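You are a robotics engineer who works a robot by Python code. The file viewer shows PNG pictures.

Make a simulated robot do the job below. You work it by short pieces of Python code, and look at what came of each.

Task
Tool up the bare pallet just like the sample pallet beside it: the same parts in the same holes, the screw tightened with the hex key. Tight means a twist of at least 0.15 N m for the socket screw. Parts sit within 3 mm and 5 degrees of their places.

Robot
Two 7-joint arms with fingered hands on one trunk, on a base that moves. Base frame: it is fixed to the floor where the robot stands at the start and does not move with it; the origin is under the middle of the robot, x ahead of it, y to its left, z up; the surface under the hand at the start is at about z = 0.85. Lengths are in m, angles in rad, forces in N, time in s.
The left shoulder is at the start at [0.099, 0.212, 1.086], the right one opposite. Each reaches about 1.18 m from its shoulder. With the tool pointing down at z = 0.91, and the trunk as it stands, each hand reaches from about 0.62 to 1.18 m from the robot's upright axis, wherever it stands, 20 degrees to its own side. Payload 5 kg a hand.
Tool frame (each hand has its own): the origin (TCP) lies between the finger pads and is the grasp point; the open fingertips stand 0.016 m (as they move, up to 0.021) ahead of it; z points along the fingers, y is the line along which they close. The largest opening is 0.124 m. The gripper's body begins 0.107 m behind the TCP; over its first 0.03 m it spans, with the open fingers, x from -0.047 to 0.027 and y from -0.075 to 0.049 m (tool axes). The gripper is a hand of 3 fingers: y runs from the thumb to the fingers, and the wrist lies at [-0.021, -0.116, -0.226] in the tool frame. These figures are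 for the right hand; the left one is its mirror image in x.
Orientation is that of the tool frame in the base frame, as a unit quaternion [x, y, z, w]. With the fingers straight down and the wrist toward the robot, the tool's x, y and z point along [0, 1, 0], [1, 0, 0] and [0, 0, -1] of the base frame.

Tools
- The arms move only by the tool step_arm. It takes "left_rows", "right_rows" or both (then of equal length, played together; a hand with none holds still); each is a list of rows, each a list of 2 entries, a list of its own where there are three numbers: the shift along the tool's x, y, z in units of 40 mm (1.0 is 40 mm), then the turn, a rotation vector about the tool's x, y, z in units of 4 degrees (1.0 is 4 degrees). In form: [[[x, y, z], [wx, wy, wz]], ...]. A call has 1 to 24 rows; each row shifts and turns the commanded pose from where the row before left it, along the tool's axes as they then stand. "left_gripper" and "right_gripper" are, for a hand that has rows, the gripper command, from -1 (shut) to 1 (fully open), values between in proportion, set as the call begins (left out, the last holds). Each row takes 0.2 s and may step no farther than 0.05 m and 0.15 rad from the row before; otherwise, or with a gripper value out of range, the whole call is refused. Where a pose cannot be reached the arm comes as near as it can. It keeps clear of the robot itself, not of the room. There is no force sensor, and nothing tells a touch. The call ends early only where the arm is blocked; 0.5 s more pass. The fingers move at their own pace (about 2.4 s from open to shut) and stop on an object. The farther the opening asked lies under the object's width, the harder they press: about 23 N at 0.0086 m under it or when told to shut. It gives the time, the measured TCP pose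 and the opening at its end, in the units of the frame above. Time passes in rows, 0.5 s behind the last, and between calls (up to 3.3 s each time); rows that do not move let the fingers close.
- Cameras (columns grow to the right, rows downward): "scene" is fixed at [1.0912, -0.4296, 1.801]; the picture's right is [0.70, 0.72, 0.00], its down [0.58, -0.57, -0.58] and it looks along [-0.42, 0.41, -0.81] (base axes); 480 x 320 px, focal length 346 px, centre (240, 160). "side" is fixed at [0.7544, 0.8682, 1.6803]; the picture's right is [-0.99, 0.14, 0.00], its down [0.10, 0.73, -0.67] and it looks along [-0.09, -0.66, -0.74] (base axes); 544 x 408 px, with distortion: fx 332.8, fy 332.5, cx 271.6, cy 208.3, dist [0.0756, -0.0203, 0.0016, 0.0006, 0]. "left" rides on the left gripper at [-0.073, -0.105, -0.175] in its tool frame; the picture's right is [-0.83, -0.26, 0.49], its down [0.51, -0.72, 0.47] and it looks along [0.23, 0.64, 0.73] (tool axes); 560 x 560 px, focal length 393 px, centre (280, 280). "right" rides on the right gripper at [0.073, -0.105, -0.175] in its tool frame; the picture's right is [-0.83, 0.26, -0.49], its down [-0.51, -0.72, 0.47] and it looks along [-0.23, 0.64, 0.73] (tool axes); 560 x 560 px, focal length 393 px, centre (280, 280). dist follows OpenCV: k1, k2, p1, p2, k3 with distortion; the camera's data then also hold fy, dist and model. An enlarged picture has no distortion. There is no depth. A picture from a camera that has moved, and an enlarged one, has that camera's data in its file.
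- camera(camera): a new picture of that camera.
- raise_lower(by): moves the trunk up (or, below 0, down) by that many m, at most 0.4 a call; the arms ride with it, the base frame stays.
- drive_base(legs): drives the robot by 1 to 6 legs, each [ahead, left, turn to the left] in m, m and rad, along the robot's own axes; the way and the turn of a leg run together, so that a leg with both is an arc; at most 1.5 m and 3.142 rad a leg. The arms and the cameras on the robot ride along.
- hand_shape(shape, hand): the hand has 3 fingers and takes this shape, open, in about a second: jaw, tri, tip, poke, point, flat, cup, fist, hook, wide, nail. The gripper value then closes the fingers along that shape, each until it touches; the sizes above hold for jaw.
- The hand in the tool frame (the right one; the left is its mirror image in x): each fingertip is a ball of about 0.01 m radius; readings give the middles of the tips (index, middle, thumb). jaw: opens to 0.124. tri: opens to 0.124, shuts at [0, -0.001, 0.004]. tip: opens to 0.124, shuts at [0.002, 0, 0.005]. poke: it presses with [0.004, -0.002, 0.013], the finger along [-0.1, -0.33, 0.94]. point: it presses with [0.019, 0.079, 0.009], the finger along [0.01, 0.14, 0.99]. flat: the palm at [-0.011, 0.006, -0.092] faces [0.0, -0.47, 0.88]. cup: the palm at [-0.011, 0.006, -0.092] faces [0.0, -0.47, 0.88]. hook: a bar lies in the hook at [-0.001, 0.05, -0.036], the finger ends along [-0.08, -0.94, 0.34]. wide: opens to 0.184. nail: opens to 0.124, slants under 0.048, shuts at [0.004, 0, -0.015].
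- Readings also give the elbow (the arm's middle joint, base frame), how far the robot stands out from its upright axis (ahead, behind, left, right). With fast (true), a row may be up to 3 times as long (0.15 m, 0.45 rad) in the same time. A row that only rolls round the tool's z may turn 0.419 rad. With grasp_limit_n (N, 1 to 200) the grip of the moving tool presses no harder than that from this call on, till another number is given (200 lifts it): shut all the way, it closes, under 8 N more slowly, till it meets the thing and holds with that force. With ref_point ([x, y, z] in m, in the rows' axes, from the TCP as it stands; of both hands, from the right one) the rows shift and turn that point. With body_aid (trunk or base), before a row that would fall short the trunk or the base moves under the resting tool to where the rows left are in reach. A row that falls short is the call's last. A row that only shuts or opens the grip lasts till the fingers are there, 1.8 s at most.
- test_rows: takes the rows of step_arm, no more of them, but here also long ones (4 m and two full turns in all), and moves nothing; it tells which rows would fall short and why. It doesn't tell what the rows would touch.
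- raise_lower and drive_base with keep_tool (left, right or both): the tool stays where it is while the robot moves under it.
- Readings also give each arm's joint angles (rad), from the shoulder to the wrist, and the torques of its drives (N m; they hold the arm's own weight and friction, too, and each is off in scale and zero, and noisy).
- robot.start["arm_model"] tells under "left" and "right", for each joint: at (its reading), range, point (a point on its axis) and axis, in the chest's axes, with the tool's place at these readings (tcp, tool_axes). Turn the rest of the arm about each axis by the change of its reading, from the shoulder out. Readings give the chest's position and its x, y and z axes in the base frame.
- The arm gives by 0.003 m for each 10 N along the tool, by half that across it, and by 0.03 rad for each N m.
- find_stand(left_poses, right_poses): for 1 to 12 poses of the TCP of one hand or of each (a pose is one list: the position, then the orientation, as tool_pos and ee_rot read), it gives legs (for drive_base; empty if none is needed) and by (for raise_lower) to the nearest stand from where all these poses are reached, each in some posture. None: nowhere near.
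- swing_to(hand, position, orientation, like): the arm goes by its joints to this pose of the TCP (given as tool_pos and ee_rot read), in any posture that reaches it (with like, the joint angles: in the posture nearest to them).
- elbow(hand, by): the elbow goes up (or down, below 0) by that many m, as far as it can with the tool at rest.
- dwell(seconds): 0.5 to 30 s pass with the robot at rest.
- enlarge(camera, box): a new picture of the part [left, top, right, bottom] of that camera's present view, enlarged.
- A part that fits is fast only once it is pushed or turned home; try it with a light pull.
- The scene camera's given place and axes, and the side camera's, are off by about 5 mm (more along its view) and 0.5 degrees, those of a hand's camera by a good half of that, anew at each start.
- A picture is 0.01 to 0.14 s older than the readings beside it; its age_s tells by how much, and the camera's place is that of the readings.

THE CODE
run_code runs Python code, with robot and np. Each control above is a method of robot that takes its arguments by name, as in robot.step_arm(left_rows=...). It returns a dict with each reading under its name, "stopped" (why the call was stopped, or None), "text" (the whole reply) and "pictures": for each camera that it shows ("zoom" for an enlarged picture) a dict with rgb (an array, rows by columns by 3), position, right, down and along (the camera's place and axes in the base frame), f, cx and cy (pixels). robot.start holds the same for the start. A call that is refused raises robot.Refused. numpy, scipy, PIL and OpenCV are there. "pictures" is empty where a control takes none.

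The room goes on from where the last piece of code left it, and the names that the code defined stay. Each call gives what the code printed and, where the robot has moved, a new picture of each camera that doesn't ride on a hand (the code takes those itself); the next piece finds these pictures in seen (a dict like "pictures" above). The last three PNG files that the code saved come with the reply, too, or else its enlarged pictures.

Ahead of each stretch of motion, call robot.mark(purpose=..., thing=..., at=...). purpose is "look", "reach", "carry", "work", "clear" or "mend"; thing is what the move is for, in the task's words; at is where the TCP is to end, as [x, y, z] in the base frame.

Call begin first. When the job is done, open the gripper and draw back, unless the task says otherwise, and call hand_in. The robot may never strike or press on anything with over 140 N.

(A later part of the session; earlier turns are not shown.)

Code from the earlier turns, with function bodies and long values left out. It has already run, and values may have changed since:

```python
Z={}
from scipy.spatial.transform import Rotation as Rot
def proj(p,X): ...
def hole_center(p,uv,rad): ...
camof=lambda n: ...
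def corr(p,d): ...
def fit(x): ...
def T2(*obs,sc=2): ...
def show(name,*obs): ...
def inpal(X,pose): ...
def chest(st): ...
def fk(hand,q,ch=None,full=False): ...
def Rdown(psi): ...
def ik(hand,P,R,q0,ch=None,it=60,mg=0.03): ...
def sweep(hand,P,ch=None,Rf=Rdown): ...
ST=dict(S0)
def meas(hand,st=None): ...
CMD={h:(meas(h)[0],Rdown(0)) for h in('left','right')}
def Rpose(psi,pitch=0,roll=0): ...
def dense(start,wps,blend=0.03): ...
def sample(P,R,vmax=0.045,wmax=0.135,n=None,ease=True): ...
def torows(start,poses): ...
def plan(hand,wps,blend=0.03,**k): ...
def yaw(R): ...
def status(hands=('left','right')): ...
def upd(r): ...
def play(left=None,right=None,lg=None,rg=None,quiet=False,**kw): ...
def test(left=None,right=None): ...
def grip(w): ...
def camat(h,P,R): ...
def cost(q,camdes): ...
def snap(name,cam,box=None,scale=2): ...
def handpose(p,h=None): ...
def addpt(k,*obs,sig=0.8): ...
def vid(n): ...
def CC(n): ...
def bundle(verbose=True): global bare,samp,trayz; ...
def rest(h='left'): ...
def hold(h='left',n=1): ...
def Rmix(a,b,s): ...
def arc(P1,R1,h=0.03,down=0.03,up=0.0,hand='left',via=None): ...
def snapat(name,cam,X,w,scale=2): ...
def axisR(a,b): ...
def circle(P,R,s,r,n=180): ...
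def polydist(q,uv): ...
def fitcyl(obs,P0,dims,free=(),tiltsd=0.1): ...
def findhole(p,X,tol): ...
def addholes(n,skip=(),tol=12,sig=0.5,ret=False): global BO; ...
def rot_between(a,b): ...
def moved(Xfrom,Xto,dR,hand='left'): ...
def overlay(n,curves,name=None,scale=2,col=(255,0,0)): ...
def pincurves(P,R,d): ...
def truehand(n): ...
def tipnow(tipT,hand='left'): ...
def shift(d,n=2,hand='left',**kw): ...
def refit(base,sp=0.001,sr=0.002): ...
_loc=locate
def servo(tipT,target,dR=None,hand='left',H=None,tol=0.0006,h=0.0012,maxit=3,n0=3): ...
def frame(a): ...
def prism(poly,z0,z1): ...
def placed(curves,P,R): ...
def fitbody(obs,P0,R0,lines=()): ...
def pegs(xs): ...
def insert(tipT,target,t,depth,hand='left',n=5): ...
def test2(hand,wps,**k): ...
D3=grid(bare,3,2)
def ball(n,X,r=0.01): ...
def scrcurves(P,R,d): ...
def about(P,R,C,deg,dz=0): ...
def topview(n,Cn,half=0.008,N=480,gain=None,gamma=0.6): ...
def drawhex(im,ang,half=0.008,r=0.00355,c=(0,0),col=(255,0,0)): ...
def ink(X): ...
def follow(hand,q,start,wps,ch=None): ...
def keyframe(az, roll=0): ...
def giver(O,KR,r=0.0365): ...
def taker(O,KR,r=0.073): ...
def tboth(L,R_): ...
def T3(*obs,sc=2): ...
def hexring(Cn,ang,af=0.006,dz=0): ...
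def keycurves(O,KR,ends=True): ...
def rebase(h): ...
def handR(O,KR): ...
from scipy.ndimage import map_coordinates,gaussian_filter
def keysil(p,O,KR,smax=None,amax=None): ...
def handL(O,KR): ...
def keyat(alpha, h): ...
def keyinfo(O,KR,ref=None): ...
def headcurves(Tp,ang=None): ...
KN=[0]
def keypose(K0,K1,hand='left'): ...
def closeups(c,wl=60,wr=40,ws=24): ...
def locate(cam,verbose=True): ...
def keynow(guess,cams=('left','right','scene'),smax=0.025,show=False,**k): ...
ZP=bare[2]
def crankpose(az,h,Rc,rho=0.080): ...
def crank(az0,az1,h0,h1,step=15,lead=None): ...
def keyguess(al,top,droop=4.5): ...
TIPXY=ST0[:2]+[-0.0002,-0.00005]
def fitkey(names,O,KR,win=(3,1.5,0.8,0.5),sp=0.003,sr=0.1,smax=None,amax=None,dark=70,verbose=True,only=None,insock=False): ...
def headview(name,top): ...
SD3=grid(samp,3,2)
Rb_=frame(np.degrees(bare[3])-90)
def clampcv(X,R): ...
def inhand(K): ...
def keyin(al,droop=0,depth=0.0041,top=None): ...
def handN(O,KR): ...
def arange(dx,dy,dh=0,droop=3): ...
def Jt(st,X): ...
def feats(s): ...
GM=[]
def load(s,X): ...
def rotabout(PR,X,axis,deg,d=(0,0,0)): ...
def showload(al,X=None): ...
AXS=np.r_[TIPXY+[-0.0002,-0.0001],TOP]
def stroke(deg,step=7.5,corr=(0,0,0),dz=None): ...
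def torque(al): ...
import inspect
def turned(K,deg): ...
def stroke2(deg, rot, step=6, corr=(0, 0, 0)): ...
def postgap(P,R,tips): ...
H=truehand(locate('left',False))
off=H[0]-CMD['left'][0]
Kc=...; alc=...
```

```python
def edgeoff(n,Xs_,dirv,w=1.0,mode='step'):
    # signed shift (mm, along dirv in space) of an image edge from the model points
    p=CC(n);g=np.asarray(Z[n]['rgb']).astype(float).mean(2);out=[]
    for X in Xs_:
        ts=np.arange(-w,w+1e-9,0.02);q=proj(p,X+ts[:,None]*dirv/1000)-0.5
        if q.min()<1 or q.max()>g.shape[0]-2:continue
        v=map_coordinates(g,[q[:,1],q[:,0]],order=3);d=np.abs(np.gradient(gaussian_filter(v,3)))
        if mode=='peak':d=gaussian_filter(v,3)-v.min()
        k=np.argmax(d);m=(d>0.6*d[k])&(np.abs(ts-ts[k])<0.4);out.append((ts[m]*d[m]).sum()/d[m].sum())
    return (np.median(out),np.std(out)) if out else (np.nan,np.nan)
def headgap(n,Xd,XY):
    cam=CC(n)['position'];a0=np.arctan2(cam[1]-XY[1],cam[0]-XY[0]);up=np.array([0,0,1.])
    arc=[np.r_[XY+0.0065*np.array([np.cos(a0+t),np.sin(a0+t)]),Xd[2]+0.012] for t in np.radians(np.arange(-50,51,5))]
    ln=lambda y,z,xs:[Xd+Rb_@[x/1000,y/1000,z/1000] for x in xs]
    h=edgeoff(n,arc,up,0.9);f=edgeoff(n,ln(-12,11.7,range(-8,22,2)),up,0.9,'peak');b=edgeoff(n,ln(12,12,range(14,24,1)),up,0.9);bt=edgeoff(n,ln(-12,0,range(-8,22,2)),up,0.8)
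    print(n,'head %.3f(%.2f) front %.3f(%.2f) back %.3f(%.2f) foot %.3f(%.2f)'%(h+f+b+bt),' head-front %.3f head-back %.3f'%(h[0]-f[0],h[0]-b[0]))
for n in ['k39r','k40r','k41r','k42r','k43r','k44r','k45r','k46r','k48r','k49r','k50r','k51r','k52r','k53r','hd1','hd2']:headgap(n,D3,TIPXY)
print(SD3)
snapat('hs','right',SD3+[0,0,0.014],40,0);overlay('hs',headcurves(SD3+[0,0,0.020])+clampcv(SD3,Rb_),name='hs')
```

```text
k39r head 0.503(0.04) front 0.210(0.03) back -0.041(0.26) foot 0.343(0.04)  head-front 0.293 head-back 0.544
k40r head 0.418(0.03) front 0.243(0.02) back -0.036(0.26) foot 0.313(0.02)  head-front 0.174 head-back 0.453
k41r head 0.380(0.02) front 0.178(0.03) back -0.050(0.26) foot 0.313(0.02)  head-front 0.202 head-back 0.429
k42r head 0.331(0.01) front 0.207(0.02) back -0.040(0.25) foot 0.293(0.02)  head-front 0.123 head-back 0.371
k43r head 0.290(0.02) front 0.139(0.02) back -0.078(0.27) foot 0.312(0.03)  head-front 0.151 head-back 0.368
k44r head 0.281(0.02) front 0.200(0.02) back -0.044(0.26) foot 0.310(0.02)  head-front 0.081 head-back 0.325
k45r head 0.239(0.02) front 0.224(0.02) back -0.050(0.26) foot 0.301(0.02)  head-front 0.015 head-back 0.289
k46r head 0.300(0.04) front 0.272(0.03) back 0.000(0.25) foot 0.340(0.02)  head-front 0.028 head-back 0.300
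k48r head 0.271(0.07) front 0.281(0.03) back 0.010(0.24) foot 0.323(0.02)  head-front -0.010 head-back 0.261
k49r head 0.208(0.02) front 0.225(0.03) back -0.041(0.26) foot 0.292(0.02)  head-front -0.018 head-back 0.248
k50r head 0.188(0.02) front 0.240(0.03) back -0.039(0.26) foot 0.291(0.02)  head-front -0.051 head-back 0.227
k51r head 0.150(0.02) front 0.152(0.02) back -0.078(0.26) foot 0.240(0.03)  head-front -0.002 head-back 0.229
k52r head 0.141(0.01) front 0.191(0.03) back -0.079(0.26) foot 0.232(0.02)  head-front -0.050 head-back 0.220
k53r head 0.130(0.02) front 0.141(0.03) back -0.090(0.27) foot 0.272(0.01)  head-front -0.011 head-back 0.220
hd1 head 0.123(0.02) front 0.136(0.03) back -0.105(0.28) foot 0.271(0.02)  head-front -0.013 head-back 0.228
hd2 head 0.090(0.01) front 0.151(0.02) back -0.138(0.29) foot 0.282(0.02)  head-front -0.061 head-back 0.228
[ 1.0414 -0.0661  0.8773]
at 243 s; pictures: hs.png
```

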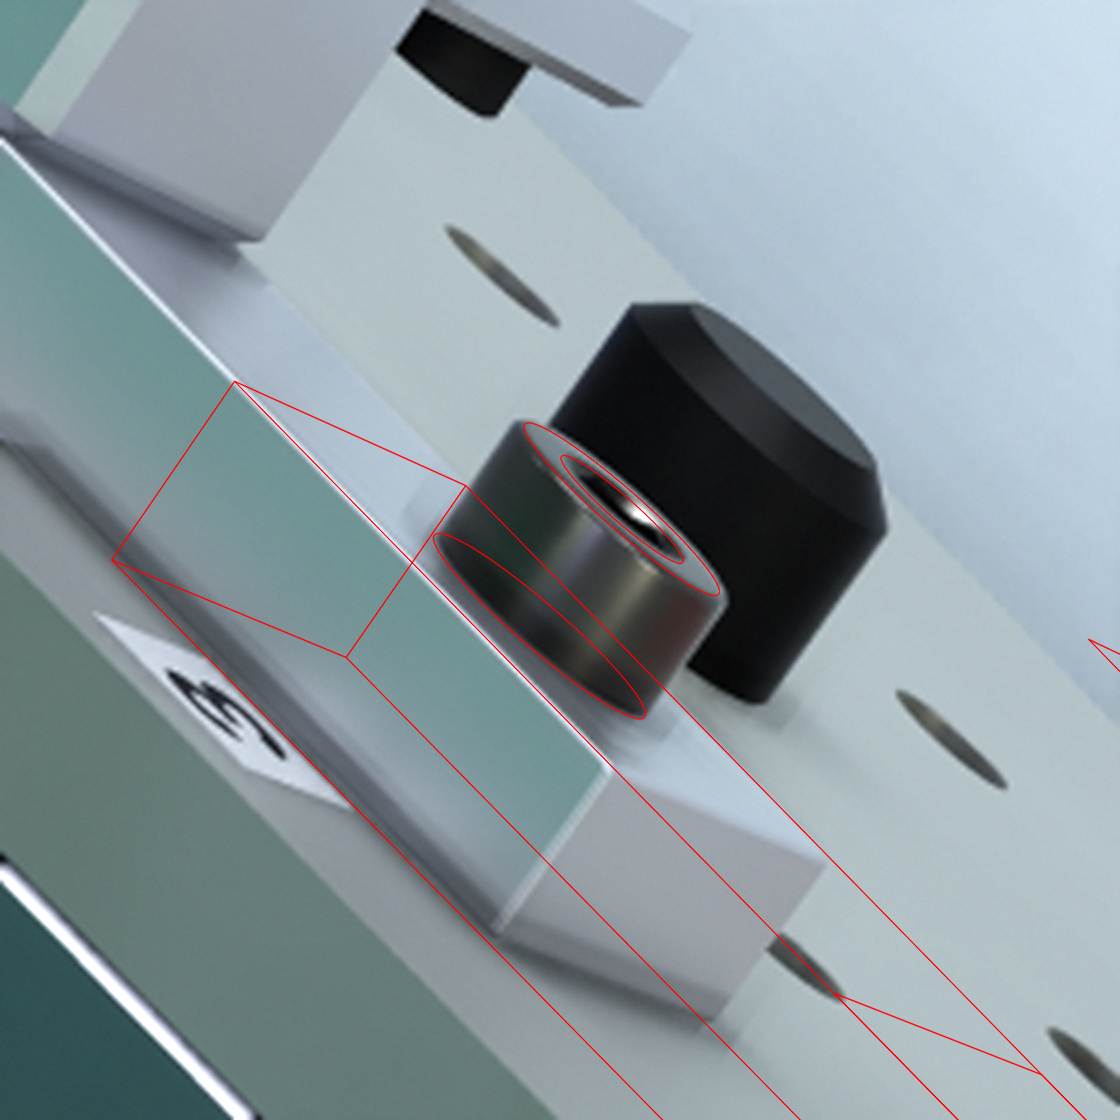

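```python
def headtop(n,Xd,XY):
    cam=CC(n)['position'];a0=np.arctan2(cam[1]-XY[1],cam[0]-XY[0]);up=np.array([0,0,1.])
    arc=lambda ts:[np.r_[XY+0.006*np.array([np.cos(a0+t),np.sin(a0+t)]),Xd[2]+0.020] for t in np.radians(ts)]
    ln=lambda y,z,xs:[Xd+Rb_@[x/1000,y/1000,z/1000] for x in xs]
    l=edgeoff(n,arc(np.arange(-124,-102,3)),up,0.9);r=edgeoff(n,arc(np.arange(102,124,3)),up,0.9);b=edgeoff(n,ln(12,12,range(14,24,1)),up,0.9)
    print(n,'left %.3f(%.2f) right %.3f(%.2f)'%(l+r),' l-back %.3f r-back %.3f'%(l[0]-b[0],r[0]-b[0]))
for n in ['k39r','k40r','k41r','k42r','k43r','k44r','k45r','k46r','k48r','k49r','k50r','k51r','k52r','k53r','hd1','hd2']:headtop(n,D3,TIPXY)
headgap('hs',SD3,SD3[:2])
for n in ['k47l','k48l','k49l','k50l','k51l','k52l','k53l']:
    s=Z[n]['st'];print(n,s['left_joint torques'],s['left_fingertips'])
```

```text
k39r left 0.655(0.04) right 0.564(0.07)  l-back 0.696 r-back 0.605
k40r left 0.506(0.07) right 0.535(0.08)  l-back 0.541 r-back 0.570
k41r left 0.525(0.05) right 0.435(0.18)  l-back 0.574 r-back 0.485
k42r left 0.523(0.09) right 0.143(0.02)  l-back 0.563 r-back 0.183
k43r left 0.380(0.05) right 0.235(0.35)  l-back 0.459 r-back 0.313
k44r left 0.404(0.07) right 0.043(0.15)  l-back 0.448 r-back 0.087
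k45r left 0.385(0.05) right 0.380(0.05)  l-back 0.435 r-back 0.430
k46r left 0.519(0.06) right 0.278(0.26)  l-back 0.519 r-back 0.278
k48r left 0.438(0.10) right 0.158(0.05)  l-back 0.428 r-back 0.149
k49r left 0.240(0.05) right 0.237(0.07)  l-back 0.280 r-back 0.278
k50r left 0.204(0.06) right 0.153(0.04)  l-back 0.243 r-back 0.192
k51r left 0.230(0.05) right 0.212(0.05)  l-back 0.309 r-back 0.290
k52r left 0.223(0.05) right 0.138(0.06)  l-back 0.302 r-back 0.217
k53r left 0.195(0.06) right 0.163(0.06)  l-back 0.285 r-back 0.253
hd1 left 0.187(0.06) right 0.125(0.04)  l-back 0.292 r-back 0.230
hd2 left 0.134(0.04) right 0.091(0.06)  l-back 0.272 r-back 0.229
hs head 0.144(0.02) front 0.273(0.20) back 0.271(0.42) foot -0.130(0.41)  head-front -0.129 head-back -0.127
k47l [46.4, 2.19, 18.88, -2.62, 0.57, 1.62, 0.38] [[-0.007, 0.0073, 0.0049], [0.0148, 0.0038, 0.003], [-0.0005, -0.0036, 0.001]]
k48l [47.75, -0.18, 16.51, 0.36, 1.25, 1.23, 0.51] [[-0.007, 0.0073, 0.0049], [0.0148, 0.0038, 0.003], [-0.0005, -0.0036, 0.001]]
k49l [48.16, -0.43, 15.03, 0.83, 1.45, 0.8, 0.7] [[-0.007, 0.0073, 0.0049], [0.0148, 0.0038, 0.003], [-0.0005, -0.0036, 0.001]]
k50l [48.21, 0.68, 14.25, -0.41, 1.92, 0.72, 0.46] [[-0.007, 0.0073, 0.0049], [0.0148, 0.0038, 0.003], [-0.0005, -0.0036, 0.001]]
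k51l [47.08, -1.11, 13.12, 1.11, 1.78, 0.59, 0.43] [[-0.007, 0.0073, 0.0049], [0.0148, 0.0038, 0.003], [-0.0005, -0.0036, 0.001]]
k52l [46.2, 0.0, 11.63, 1.46, 1.96, 0.59, 0.48] [[-0.007, 0.0073, 0.0049], [0.0148, 0.0038, 0.003], [-0.0005, -0.0036, 0.001]]
k53l [46.02, 1.03, 10.06, 1.36, 2.05, 0.66, 0.52] [[-0.007, 0.0073, 0.0049], [0.0148, 0.0038, 0.003], [-0.0005, -0.0036, 0.001]]
at 243 s; pictures: none, as the robot has not moved
```

```python
headtop('hs',SD3,SD3[:2])
for deg,rot in [(32,14),(40,12),(48,10)]:
    print(deg,rot,robot.test_rows(left_rows=torows(CMD['left'],stroke2(deg,rot,step=4)))['text'])
H=truehand(locate('left',False));off=H[0]-CMD['left'][0]
for d in range(0,50,8):
    p2,r2=stroke2(d+1e-6,d*0.4)[-1];print(d,postgap(p2+off,r2,ST['left_fingertips']))
snap('sc','scene',[180,220,340,320],2)
```

```text
hs left 0.120(0.43) right 0.248(0.02)  l-back -0.151 r-back -0.023
32 14 every row is in reach
left fingertips at the last pose, as now bent (base frame): [[0.873, -0.323, 0.918], [0.886, -0.342, 0.919], [0.886, -0.324, 0.92]]
40 12 every row is in reach
left fingertips at the last pose, as now bent (base frame): [[0.863, -0.324, 0.918], [0.877, -0.342, 0.919], [0.876, -0.324, 0.92]]
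48 10 every row is in reach
left fingertips at the last pose, as now bent (base frame): [[0.852, -0.323, 0.918], [0.867, -0.341, 0.919], [0.865, -0.323, 0.92]]
0 [np.float64(7.1), np.float64(28.6), np.float64(19.3)]
8 [np.float64(3.6), np.float64(25.3), np.float64(13.1)]
16 [np.float64(5.0), np.float64(23.9), np.float64(9.0)]
24 [np.float64(6.8), np.float64(24.5), np.float64(8.5)]
32 [np.float64(7.1), np.float64(25.6), np.float64(9.6)]
40 [np.float64(8.3), np.float64(25.3), np.float64(9.3)]
48 [np.float64(12.9), np.float64(24.5), np.float64(8.7)]
at 243 s; pictures: scene, side, sc.png
```

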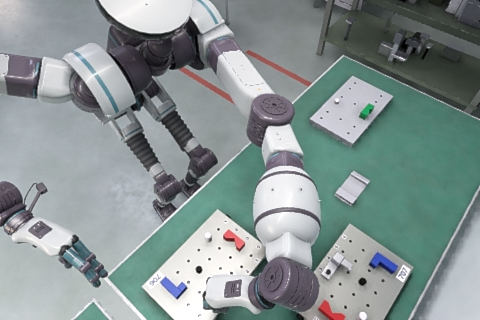

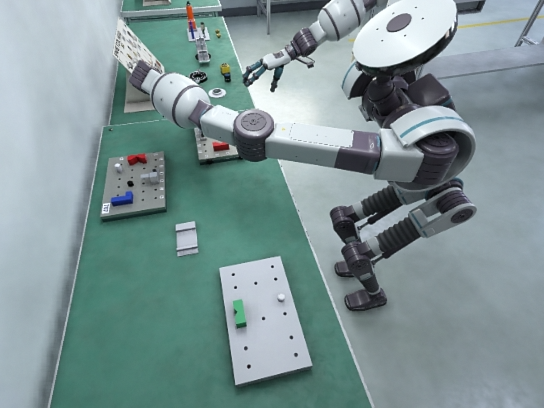

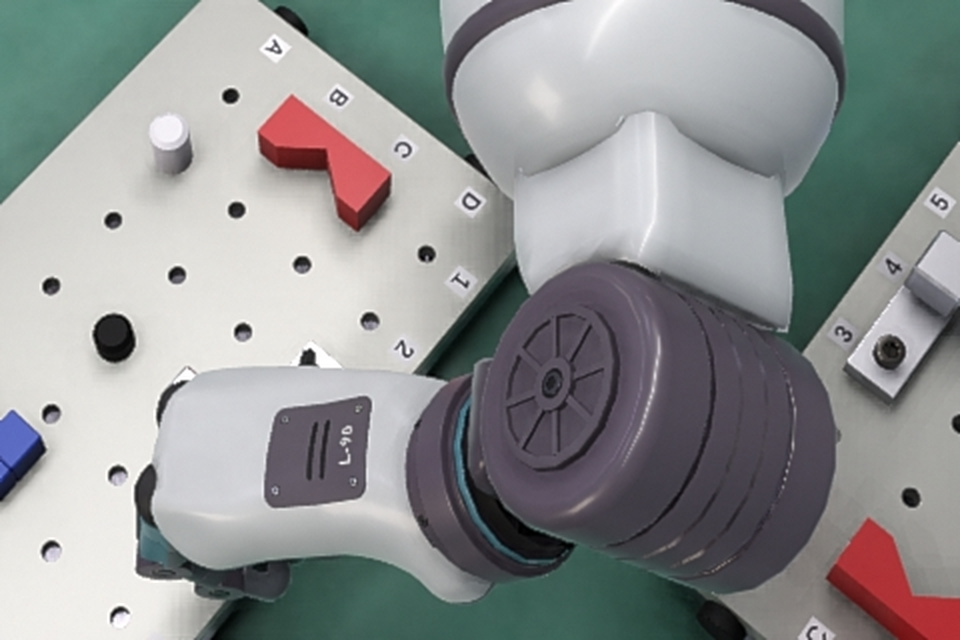

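```python
robot.mark(purpose='work',thing='socket screw',at=stroke2(24,12)[-1][0].tolist())
alc=-55.2
for i,(rot,dr) in enumerate([(4,0.0012),(4,0),(4,0)]):
    r=play(left=stroke2(8,rot,step=8,corr=dr*keyframe(alc,90)[:,0]+[0,0,-0.0004]),quiet=True);alc-=8
    Kc=keynow(turned(Kc,8),insock=True,cams=('left','right'));a=Kc[1][:,0];alm=np.degrees(np.arctan2(a[1],a[0]));KinL=inhand(Kc)
    t=torque(alm);headgap('k%dr'%KN[0],D3,TIPXY);headtop('k%dr'%KN[0],D3,TIPXY)
    print('--- cmd %.1f meas %.1f lag %.2f twist %.2f'%(alc,alm,alm-alc,t),'y at pinch %.1f'%(1000*(KinL[0][1]-KinL[0][0]*KinL[1][1,0]/KinL[1][0,0])))
    if t>0.2 or alm-alc>2 or r.get('stopped'):break
status(['left'])
for c in 'lr':overlay('k%d%s'%(KN[0],c),keycurves(*Kc),name='o'+c)
```

```text
[('k54l', 69), ('k54r', 65)] med res mm 0.04 shift [-0.26 -0.04  0.07] rot [ 0.23 -0.31  0.68] thin [0.14 0.22]
tip-screwtop mm [-0.19 -0.08 -8.62] alpha -62.61 droop -6.06 lean(tip toward n) 0.52
corner in hand [-75.9 -12.2  -6.8] rot [ 1.9  3.8 11.4] hand-cmd [-1.9 -1.2  1.9]
force at grip a,up,n [ 1.   0.4 -1.1] sd [0.5 0.4 0.8] -> twist 0.08 Nm res [ 1.45 -2.08 -0.89  0.07  0.28  0.18 -0.03]
k54r head 0.142(0.05) front 0.067(0.03) back -0.115(0.27) foot 0.240(0.04)  head-front 0.075 head-back 0.257
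k54r left 0.280(0.11) right 0.033(0.03)  l-back 0.395 r-back 0.148
--- cmd -63.2 meas -62.6 lag 0.59 twist 0.08 y at pinch 3.2
[('k55l', 60), ('k55r', 65)] med res mm 0.02 shift [ 0.01 -0.23 -0.02] rot [0.28 0.01 0.37] thin [0.11 0.2 ]
tip-screwtop mm [-0.17 -0.15 -8.68] alpha -70.25 droop -5.80 lean(tip toward n) 0.60
corner in hand [-75.2 -17.1  -6.4] rot [ 2.   3.8 14.9] hand-cmd [-1.7 -1.1  2.4]
force at grip a,up,n [-0.6  1.8 -0.9] sd [0.5 0.4 0.8] -> twist 0.07 Nm res [ 1.14 -0.39  0.08  0.02  0.39 -0.25  0.03]
k55r head 0.092(0.03) front 0.133(0.03) back -0.149(0.28) foot 0.200(0.03)  head-front -0.041 head-back 0.241
k55r left 0.145(0.06) right 0.087(0.07)  l-back 0.294 r-back 0.236
--- cmd -71.2 meas -70.2 lag 0.95 twist 0.07 y at pinch 3.1
[('k56l', 42), ('k56r', 65)] med res mm 0.07 shift [ 2.54  0.65 -0.47] rot [-0.79  4.15 -3.82] thin [0.24 0.18]
tip-screwtop mm [-0.2   0.07 -9.12] alpha -81.64 droop -5.85 lean(tip toward n) -3.64
corner in hand [-73.2 -25.3  -6.7] rot [-2.7  2.7 22.3] hand-cmd [-2.5 -1.3  2.4]
force at grip a,up,n [ 0.7  1.6 -1.3] sd [0.5 0.4 0.8] -> twist 0.09 Nm res [ 1.31 -1.4   0.03  0.62  0.52 -0.05 -0.08]
k56r head 0.100(0.03) front 0.130(0.03) back -0.136(0.28) foot 0.210(0.04)  head-front -0.031 head-back 0.236
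k56r left 0.175(0.07) right 0.108(0.06)  l-back 0.311 r-back 0.245
--- cmd -79.2 meas -81.6 lag -2.44 twist 0.09 y at pinch 4.5
left [ 0.8939 -0.3259  0.9208] psi -149.4 err mm [-0.2 -0.7  1.7] deg [-0.29  0.12 -0.11] grip 0.0002
   tips [[-8.4, 5.5, 3.4], [14.0, 4.8, 3.2], [0.0, -6.1, 2.5]] q [2.222, -0.332, -1.382, 0.487, 2.108, -1.766, -1.698]
at 246 s; pictures: scene, side, ol.png, or.png
```

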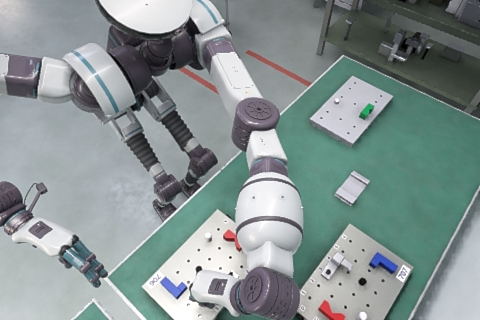

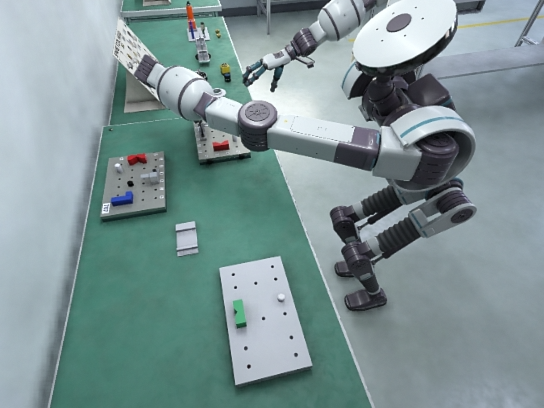

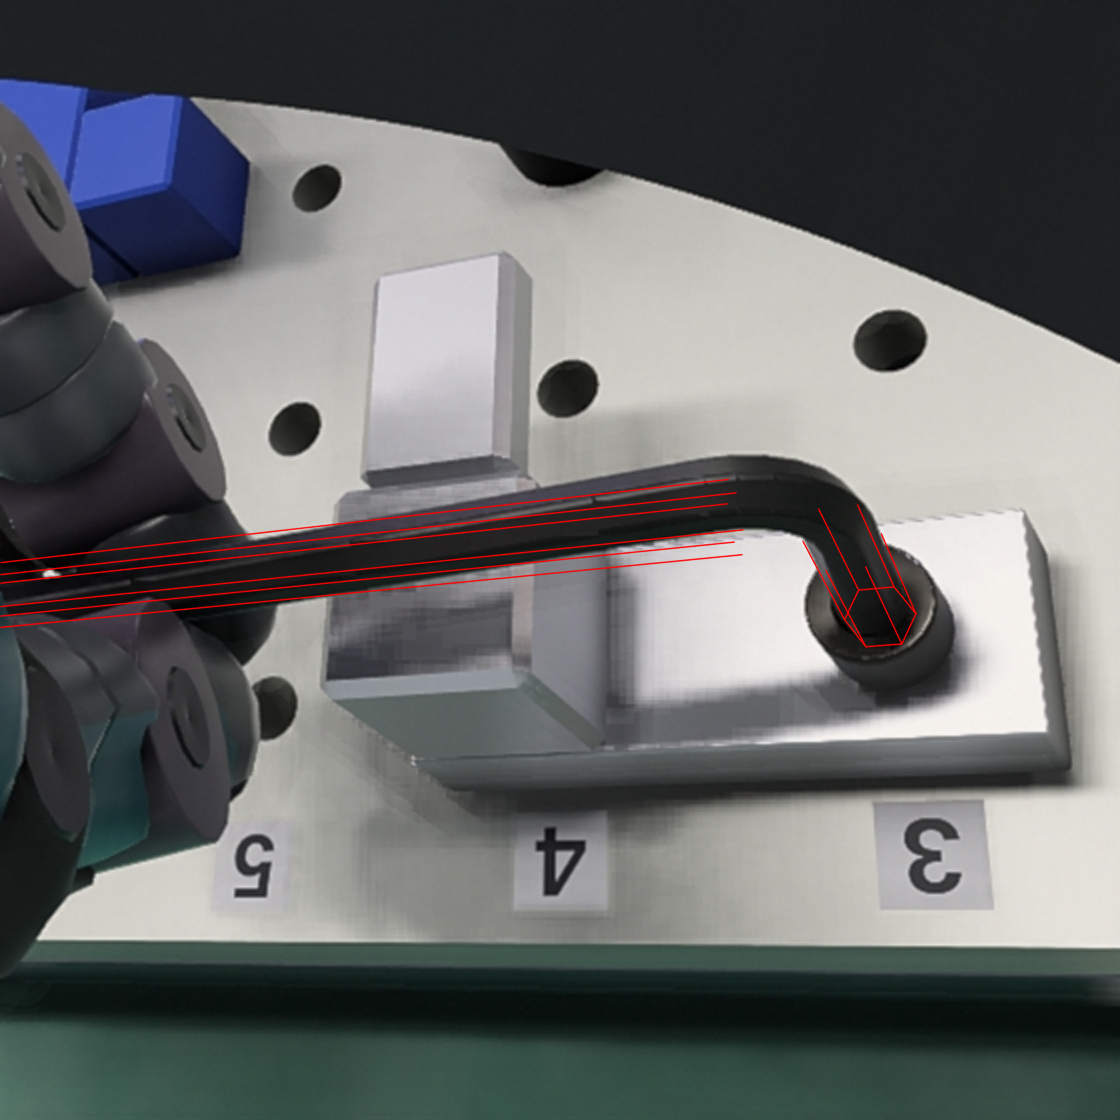

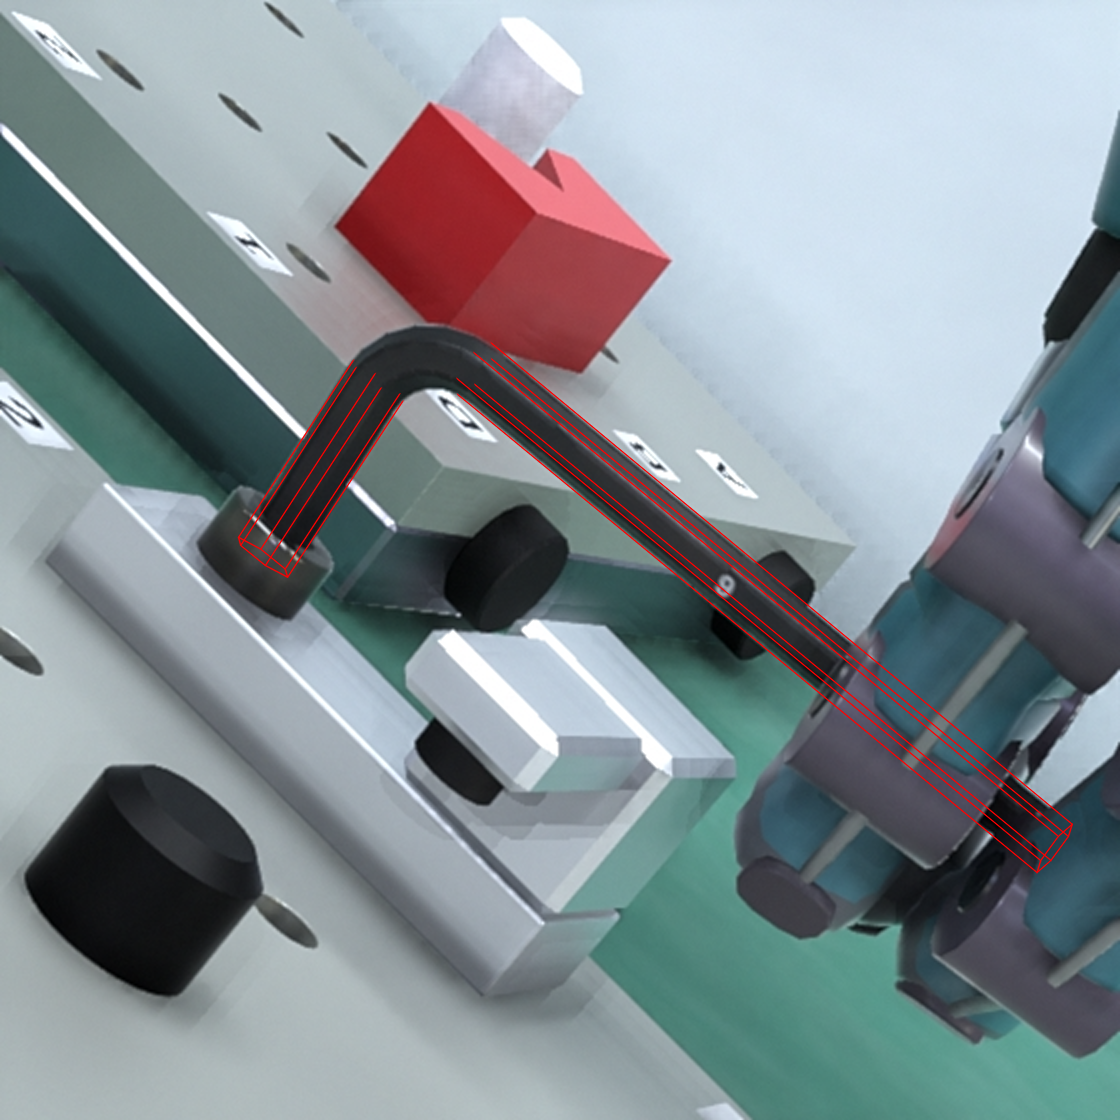

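```python
Kg=keyin(-78,-6,depth=0.0041,top=ZP+0.020)
Kc=fitkey(['k56l','k56r'],*Kg,win=(1.2,0.7,0.5),smax=0.025,insock=True);keyinfo(*Kc);KinL=inhand(Kc)
print('y at pinch %.1f'%(1000*(KinL[0][1]-KinL[0][0]*KinL[1][1,0]/KinL[1][0,0])))
overlay('k56l',keycurves(*Kc),name='ol')
snapat('hl','left',np.r_[TIPXY,ZP+0.020],50,2)
ts=[]
for i in range(12):
    snap('tmp','scene',None,0);X=CMD['left'][0]-[0,0,-0.004];f,sd,e=load(ST,X);ts.append(-0.075*f@keyframe(-78,90)[:,2])
print(np.round(ts,2),ST['time'] if 'time' in ST else '')
print([g[1] for g in GM]); print({k:v for k,v in ST.items() if k!='pictures'})
```

```text
[('k56l', 52), ('k56r', 62)] med res mm 0.03 shift [-0.44 -0.63  0.04] rot [ 1.04 -0.8   0.02] thin [0.12 0.17]
tip-screwtop mm [-0.19 -0.1  -8.62] alpha -78.07 droop -5.15 lean(tip toward n) 1.00
corner in hand [-73.6 -22.5  -7.2] rot [ 2.3  3.  18.6] hand-cmd [-2.5 -1.3  2.4]
y at pinch 2.4
[0.1 0.1 0.1 0.1 0.1 0.1 0.1 0.1 0.1 0.1 0.1 0.1] 
[np.float64(0.7373637869086653), np.float64(0.6241970622643933), np.float64(0.6164937628697559), np.float64(0.8048287868411149), np.float64(0.13397431670159984), np.float64(0.10684893656119294), np.float64(0.0950135895982086)]
{'stopped': None, 'text': "time_s: 245.9\nleft_tool_pos: [0.8939, -0.3259, 0.9208]\nleft_ee_rot: [0.868, -0.495, 0.004, 0.026]\nleft_grip_width: 0.0002\nleft_shape: jaw\nleft_fingertips: [[-0.0084, 0.0055, 0.0034], [0.014, 0.0048, 0.0032], [0.0, -0.0061, 0.0025]]\nleft_joint angles: [2.222, -0.332, -1.382, 0.487, 2.108, -1.766, -1.698]\nleft_joint torques: [44.88, -1.43, 8.4, 3.01, 2.13, 0.02, 0.38]\nleft_elbow: [0.6797, 0.02, 1.1041]\nright_tool_pos: [0.6193, -0.5144, 0.9419]\nright_ee_rot: [0.561, 0.788, 0.135, 0.215]\nright_grip_width: 0.1238\nright_shape: jaw\nright_fingertips: [[0.0087, 0.0711, 0.004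], [-0.0155, 0.0702, 0.0053], [-0.0002, -0.0723, 0.002]]\nright_joint angles: [1.466, 2.309, -1.222, 2.409, -2.096, -0.082, -2.686]\nright_joint torques: [-1.42, 21.09, 13.89, -5.08, 0.2, -1.1, 0.42]\nright_elbow: [0.0238, -0.5849, 1.2958]\nleft joints allow a turn about the tool's z of: [0.0, -3.84]\ntrunk travel left (down, up): [-0.274, 0.29]\nrobot x, y, heading: [0.1401, 0.0003, -0.001]\nstands out: [0.935, 0.297, 0.295, 0.702]\nchest position: [0.2239, -0.0001, 1.0986]\nchest axes: [[0.8076, -0.0018, -0.5897], [0.0023, 1.0, 0.0], [0.5897, -0.0013, 0.8076]]", 'time_s': 245.9, 'left_tool_pos': [0.8939, -0.3259, 0.9208], 'left_ee_rot': [0.868, -0.495, 0.004, 0.026], 'left_grip_width': 0.0002, 'left_shape': 'jaw', 'left_fingertips': [[-0.0084, 0.0055, 0.0034], [0.014, 0.0048, 0.0032], [0.0, -0.0061, 0.0025]], 'left_joint angles': [2.222, -0.332, -1.382, 0.487, 2.108, -1.766, -1.698], 'left_joint torques': [44.88, -1.43, 8.4, 3.01, 2.13, 0.02, 0.38], 'left_elbow': [0.6797, 0.02, 1.1041], 'right_tool_pos': [0.6193, -0.5144, 0.9419], 'right_ee_rot': [0.561, 0.788, 0.135, 0.215], 'right_grip_width': 0.1238, 'right_shape': 'jaw', 'right_fingertips': [[0.0087, 0.0711, 0.004], [-0.0155, 0.0702, 0.0053], [-0.0002, -0.0723, 0.002]], 'right_joint angles': [1.466, 2.309, -1.222, 2.409, -2.096, -0.082, -2.686], 'right_joint torques': [-1.42, 21.09, 13.89, -5.08, 0.2, -1.1, 0.42], 'right_elbow': [0.0238, -0.5849, 1.2958], 'trunk travel left (down, up)': [-0.274, 0.29], 'robot x, y, heading': [0.1401, 0.0003, -0.001], 'stands out': [0.935, 0.297, 0.295, 0.702], 'chest position': [0.2239, -0.0001, 1.0986], 'chest axes': [[0.8076, -0.0018, -0.5897], [0.0023, 1.0, 0.0], [0.5897, -0.0013, 0.8076]], 'arm_model': {'left': {'at': [1.91515, 1.01945, -0.44471, 2.11115, 1.3076, -2.00992, 0.77213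], 'range': [[-1.15192, 2.96706], [-0.40143, 2.56563], [-2.56563, 2.56563], [0.03491, 2.51327], [-2.86234, 2.86234], [-2.00713, 2.00713], [-3.00197, 3.00197]], 'point': [[0.02, 0.1279, 0.0], [0.02, 0.2117, 0.0], [0.0908, 0.334, 0.0254], [0.2573, 0.6112, 0.1196], [0.2423, 0.544, 0.2481], [0.1765, 0.3544, 0.4715], [0.2291, 0.3544, 0.4555]], 'axis': [[0.0, -1.0, 0.0], [-0.3376, 0.0, 0.9413], [-0.4931, -0.8518, -0.1768], [0.8691, -0.4729, -0.1453], [0.2192, 0.6314, -0.7438], [-0.2022, -0.7164, -0.6677], [-0.9571, 0.0001, 0.2897]], 'slides': [False, False, False, False, False, False, False], 'tcp': [0.403, 0.333, 0.3577], 'tool_axes': [[0.0, 1.0, -0.0001], [0.8074, 0.0, 0.59], [0.59, -0.0001, -0.8074]]}, 'right': {'at': [1.99735, 0.87703, -0.71995, 2.07397, -1.96943, 1.90956, -2.23978], 'range': [[-1.15192, 2.96706], [-0.40143, 2.56563], [-2.56563, 2.56563], [0.03491, 2.51327], [-2.86234, 2.86234], [-2.00713, 2.00713], [-3.00197, 3.00197]], 'point': [[0.02, -0.128, 0.0], [0.02, -0.2117, 0.0], [0.1035, -0.3221, 0.038], [0.3039, -0.5644, 0.1587], [0.3037, -0.4767, 0.2752], [0.259, -0.2545, 0.4721], [0.3117, -0.2545, 0.4562]], 'axis': [[0.0, -1.0, 0.0], [0.4138, 0.0, -0.9104], [0.5821, -0.7689, 0.2646], [-0.7991, -0.4808, 0.361], [-0.149, 0.74, 0.6559], [-0.2266, 0.6201, -0.7511], [0.9573, -0.0002, -0.289]], 'slides': [False, False, False, False, False, False, False], 'tcp': [0.4856, -0.2332, 0.3585], 'tool_axes': [[0.0001, 1.0, -0.0003], [0.8069, 0.0001, 0.5906], [0.5906, -0.0003, -0.8069]]}}, "left joints allow a turn about the tool's z of": [0.0, -3.84], "right joints allow a turn about the tool's z of": [6.109, 0.0], 'taken': '', '3.11 times; it has an f, cx and cy of its own': '', '5.60 times; it has an f, cx and cy of its own': '', '4.00 times; it has an f, cx and cy of its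 own': '', '5.09 times; it has an f, cx and cy of its own': '', '8.37 times; it has an f, cx and cy of its own': '', '8.35 times; it has an f, cx and cy of its own': '', '8.00 times; it has an f, cx and cy of its own': '', '5.96 times; it has an f, cx and cy of its own': '', '4.67 times; it has an f, cx and cy of its own': '', '2.80 times; it has an f, cx and cy of its own': '', '3.73 times; it has an f, cx and cy of its own': '', '9.09 times; it has an f, cx and cy of its own': '', '2.15 times; it has an f, cx and cy of its own': '', '2.55 times; it has an f, cx and cy of its own': '', '6.86 times; it has an f, cx and cy of its own': '', '10.88 times; it has an f, cx and cy of its own': '', '2.67 times; it has an f, cx and cy of its own': '', '3.50 times; it has an f, cx and cy of its own': '', '12.12 times; it has an f, cx and cy of its own': '', '10.67 times; it has an f, cx and cy of its own': '', '5.90 times; it has an f, cx and cy of its own': '', '16.00 times; it has an f, cx and cy of its own': '', '13.33 times; it has an f, cx and cy of its own': '', '13.69 times; it has an f, cx and cy of its own': '', '13.67 times; it has an f, cx and cy of its own': '', '9.33 times; it has an f, cx and cy of its own': '', '6.22 times; it has an f, cx and cy of its own': '', '15.56 times; it has an f, cx and cy of its own': '', '4.31 times; it has an f, cx and cy of its own': '', '2.33 times; it has an f, cx and cy of its own': '', '2.44 times; it has an f, cx and cy of its own': '', '1.87 times; it has an f, cx and cy of its own': '', '6.81 times; it has an f, cx and cy of its own': '', '14.00 times; it has an f, cx and cy of its own': '', '6.00 times; it has an f, cx and cy of its own': '', '7.81 times; it has an f, cx and cy of its own': '', '12.73 times; it has an f, cx and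 cy of its own': '', '11.20 times; it has an f, cx and cy of its own': '', '1.67 times; it has an f, cx and cy of its own': '', '12.18 times; it has an f, cx and cy of its own': '', '3.00 times; it has an f, cx and cy of its own': ''}
at 246 s; pictures: ol.png, hl.png
```

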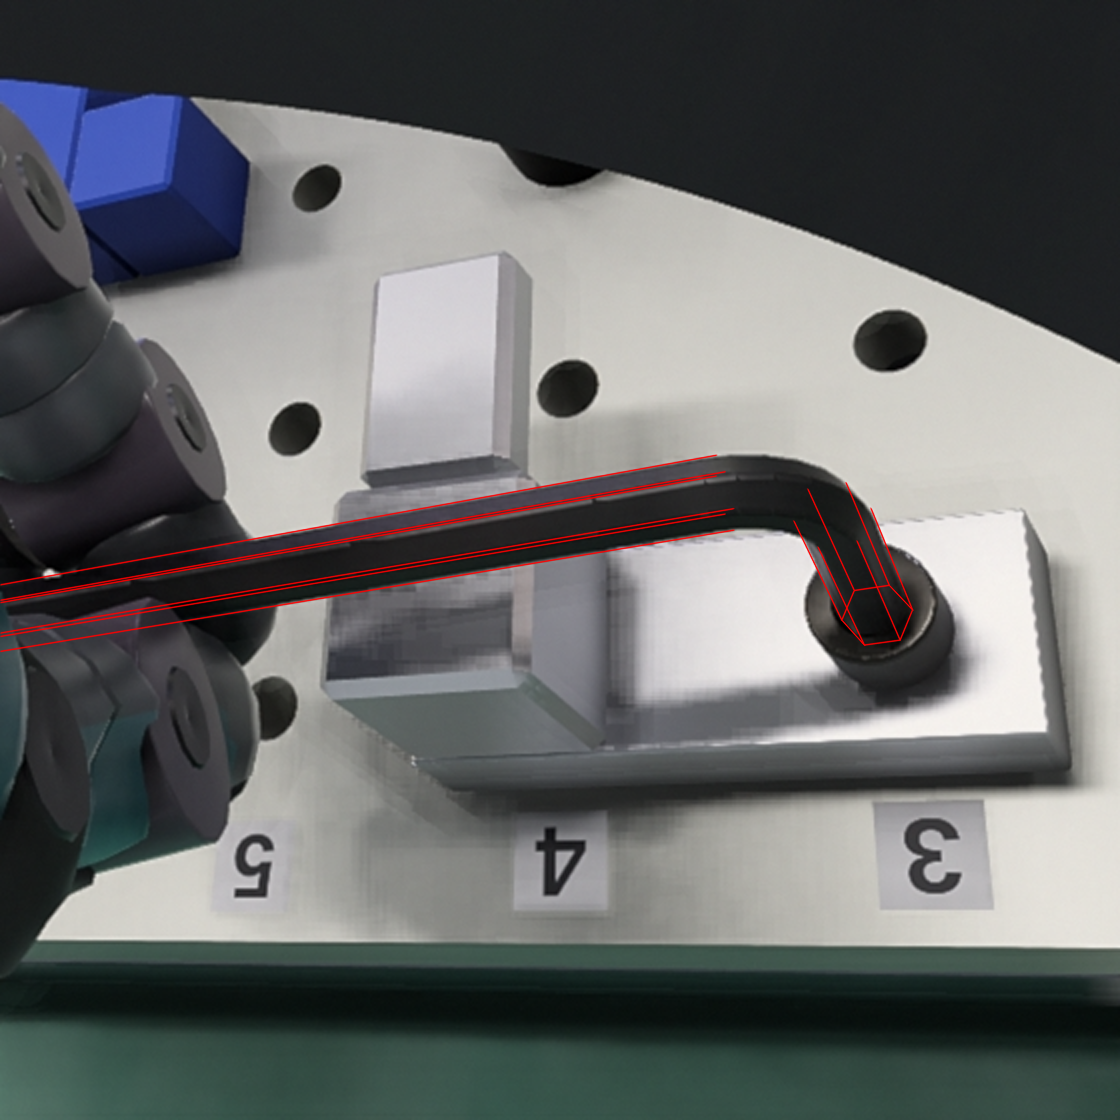

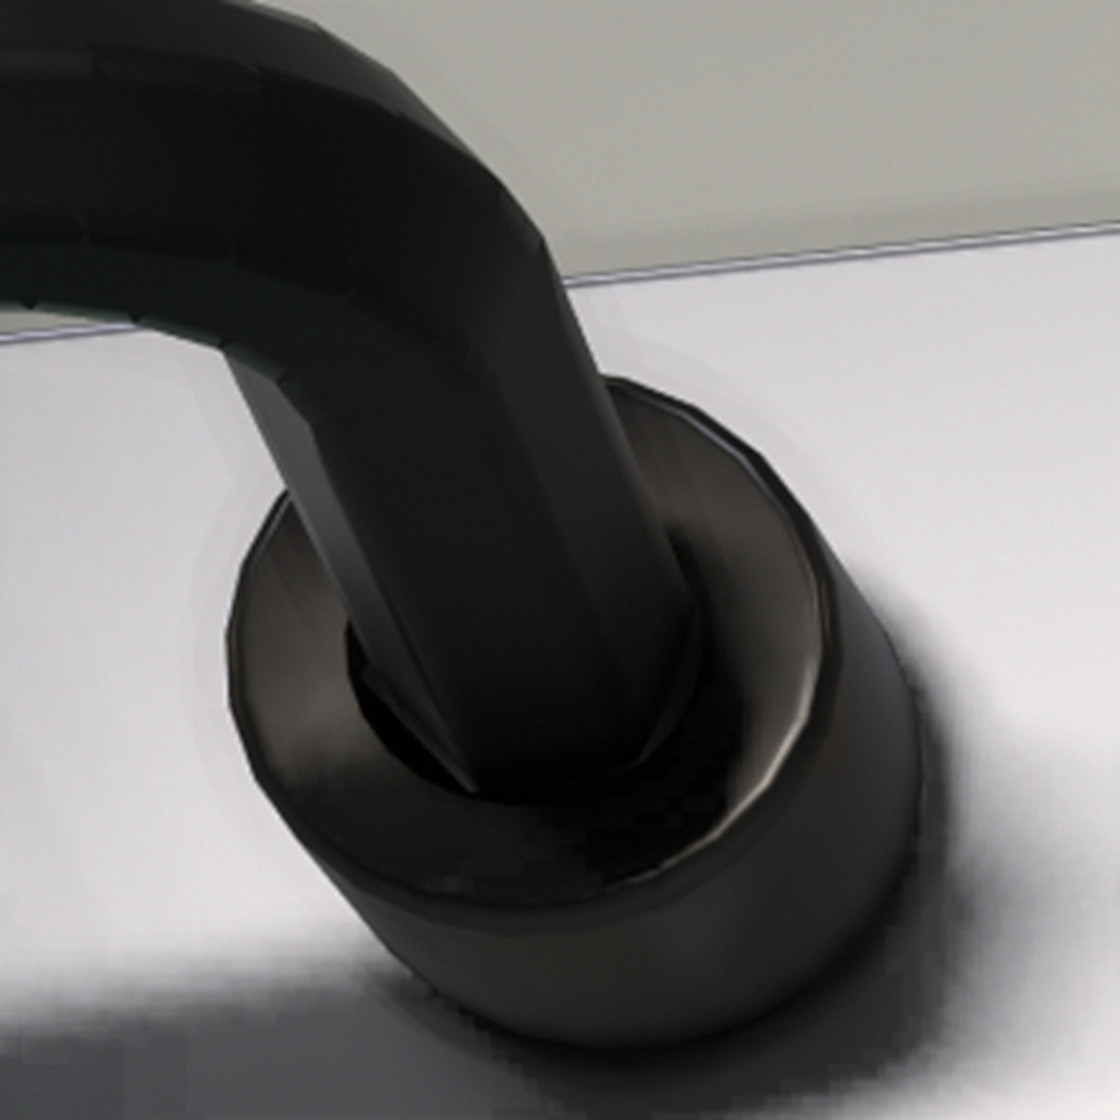

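```python
def pl(PR):return PR[0].tolist()+Rot.from_matrix(PR[1]).as_quat().tolist()
def gripat(al,flip=False,r=0.0725):
    F=keyframe(al,90);P=np.r_[TIPXY,0.9275]+r*F[:,0];R=np.c_[F[:,0],-F[:,2],F[:,1]]
    return (P,R@np.diag([-1,-1,1.])) if flip else (P,R)
for als in [(-80,),(-80,-100),(-80,-120),(-80,-140),(-120,),(-140,),(-160,),(-180,),(-200,),(-220,)]:
    print(als,robot.find_stand(left_poses=[pl(gripat(a)) for a in als])['text'][:300])
print('flip')
for als in [(-80,),(-80,-140),(-80,-200),(-80,-220)]:
    print(als,robot.find_stand(left_poses=[pl(gripat(a,True)) for a in als])['text'][:300])
```

```text
(-80,) legs: [[0.15, -0.15, 0.0]]
by: 0.0
(-80, -100) legs: [[0.15, -0.15, 0.0]]
by: 0.0
(-80, -120) legs: [[0.15, -0.15, 0.0]]
by: 0.0
(-80, -140) legs: [[0.15, -0.15, 0.0]]
by: 0.0
(-120,) legs: [[0.15, -0.15, 0.0]]
by: 0.0
(-140,) legs: [[0.15, -0.075, 0.0]]
by: 0.0
(-160,) legs: [[0.075, -0.075, 0.0]]
by: 0.0
(-180,) legs: [[0.0, 0.0, -0.262]]
by: 0.0
(-200,) legs: []
by: 0.0
(-220,) legs: []
by: 0.0
flip
(-80,) legs: [[0.075, 0.0, 0.0]]
by: 0.0
(-80, -140) legs: [[0.0, -0.075, 0.0]]
by: 0.0
(-80, -200) legs: [[0.0, -0.075, 0.0]]
by: 0.0
(-80, -220) legs: [[0.075, 0.0, 0.0]]
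by: 0.0
at 246 s; pictures: scene, side
```

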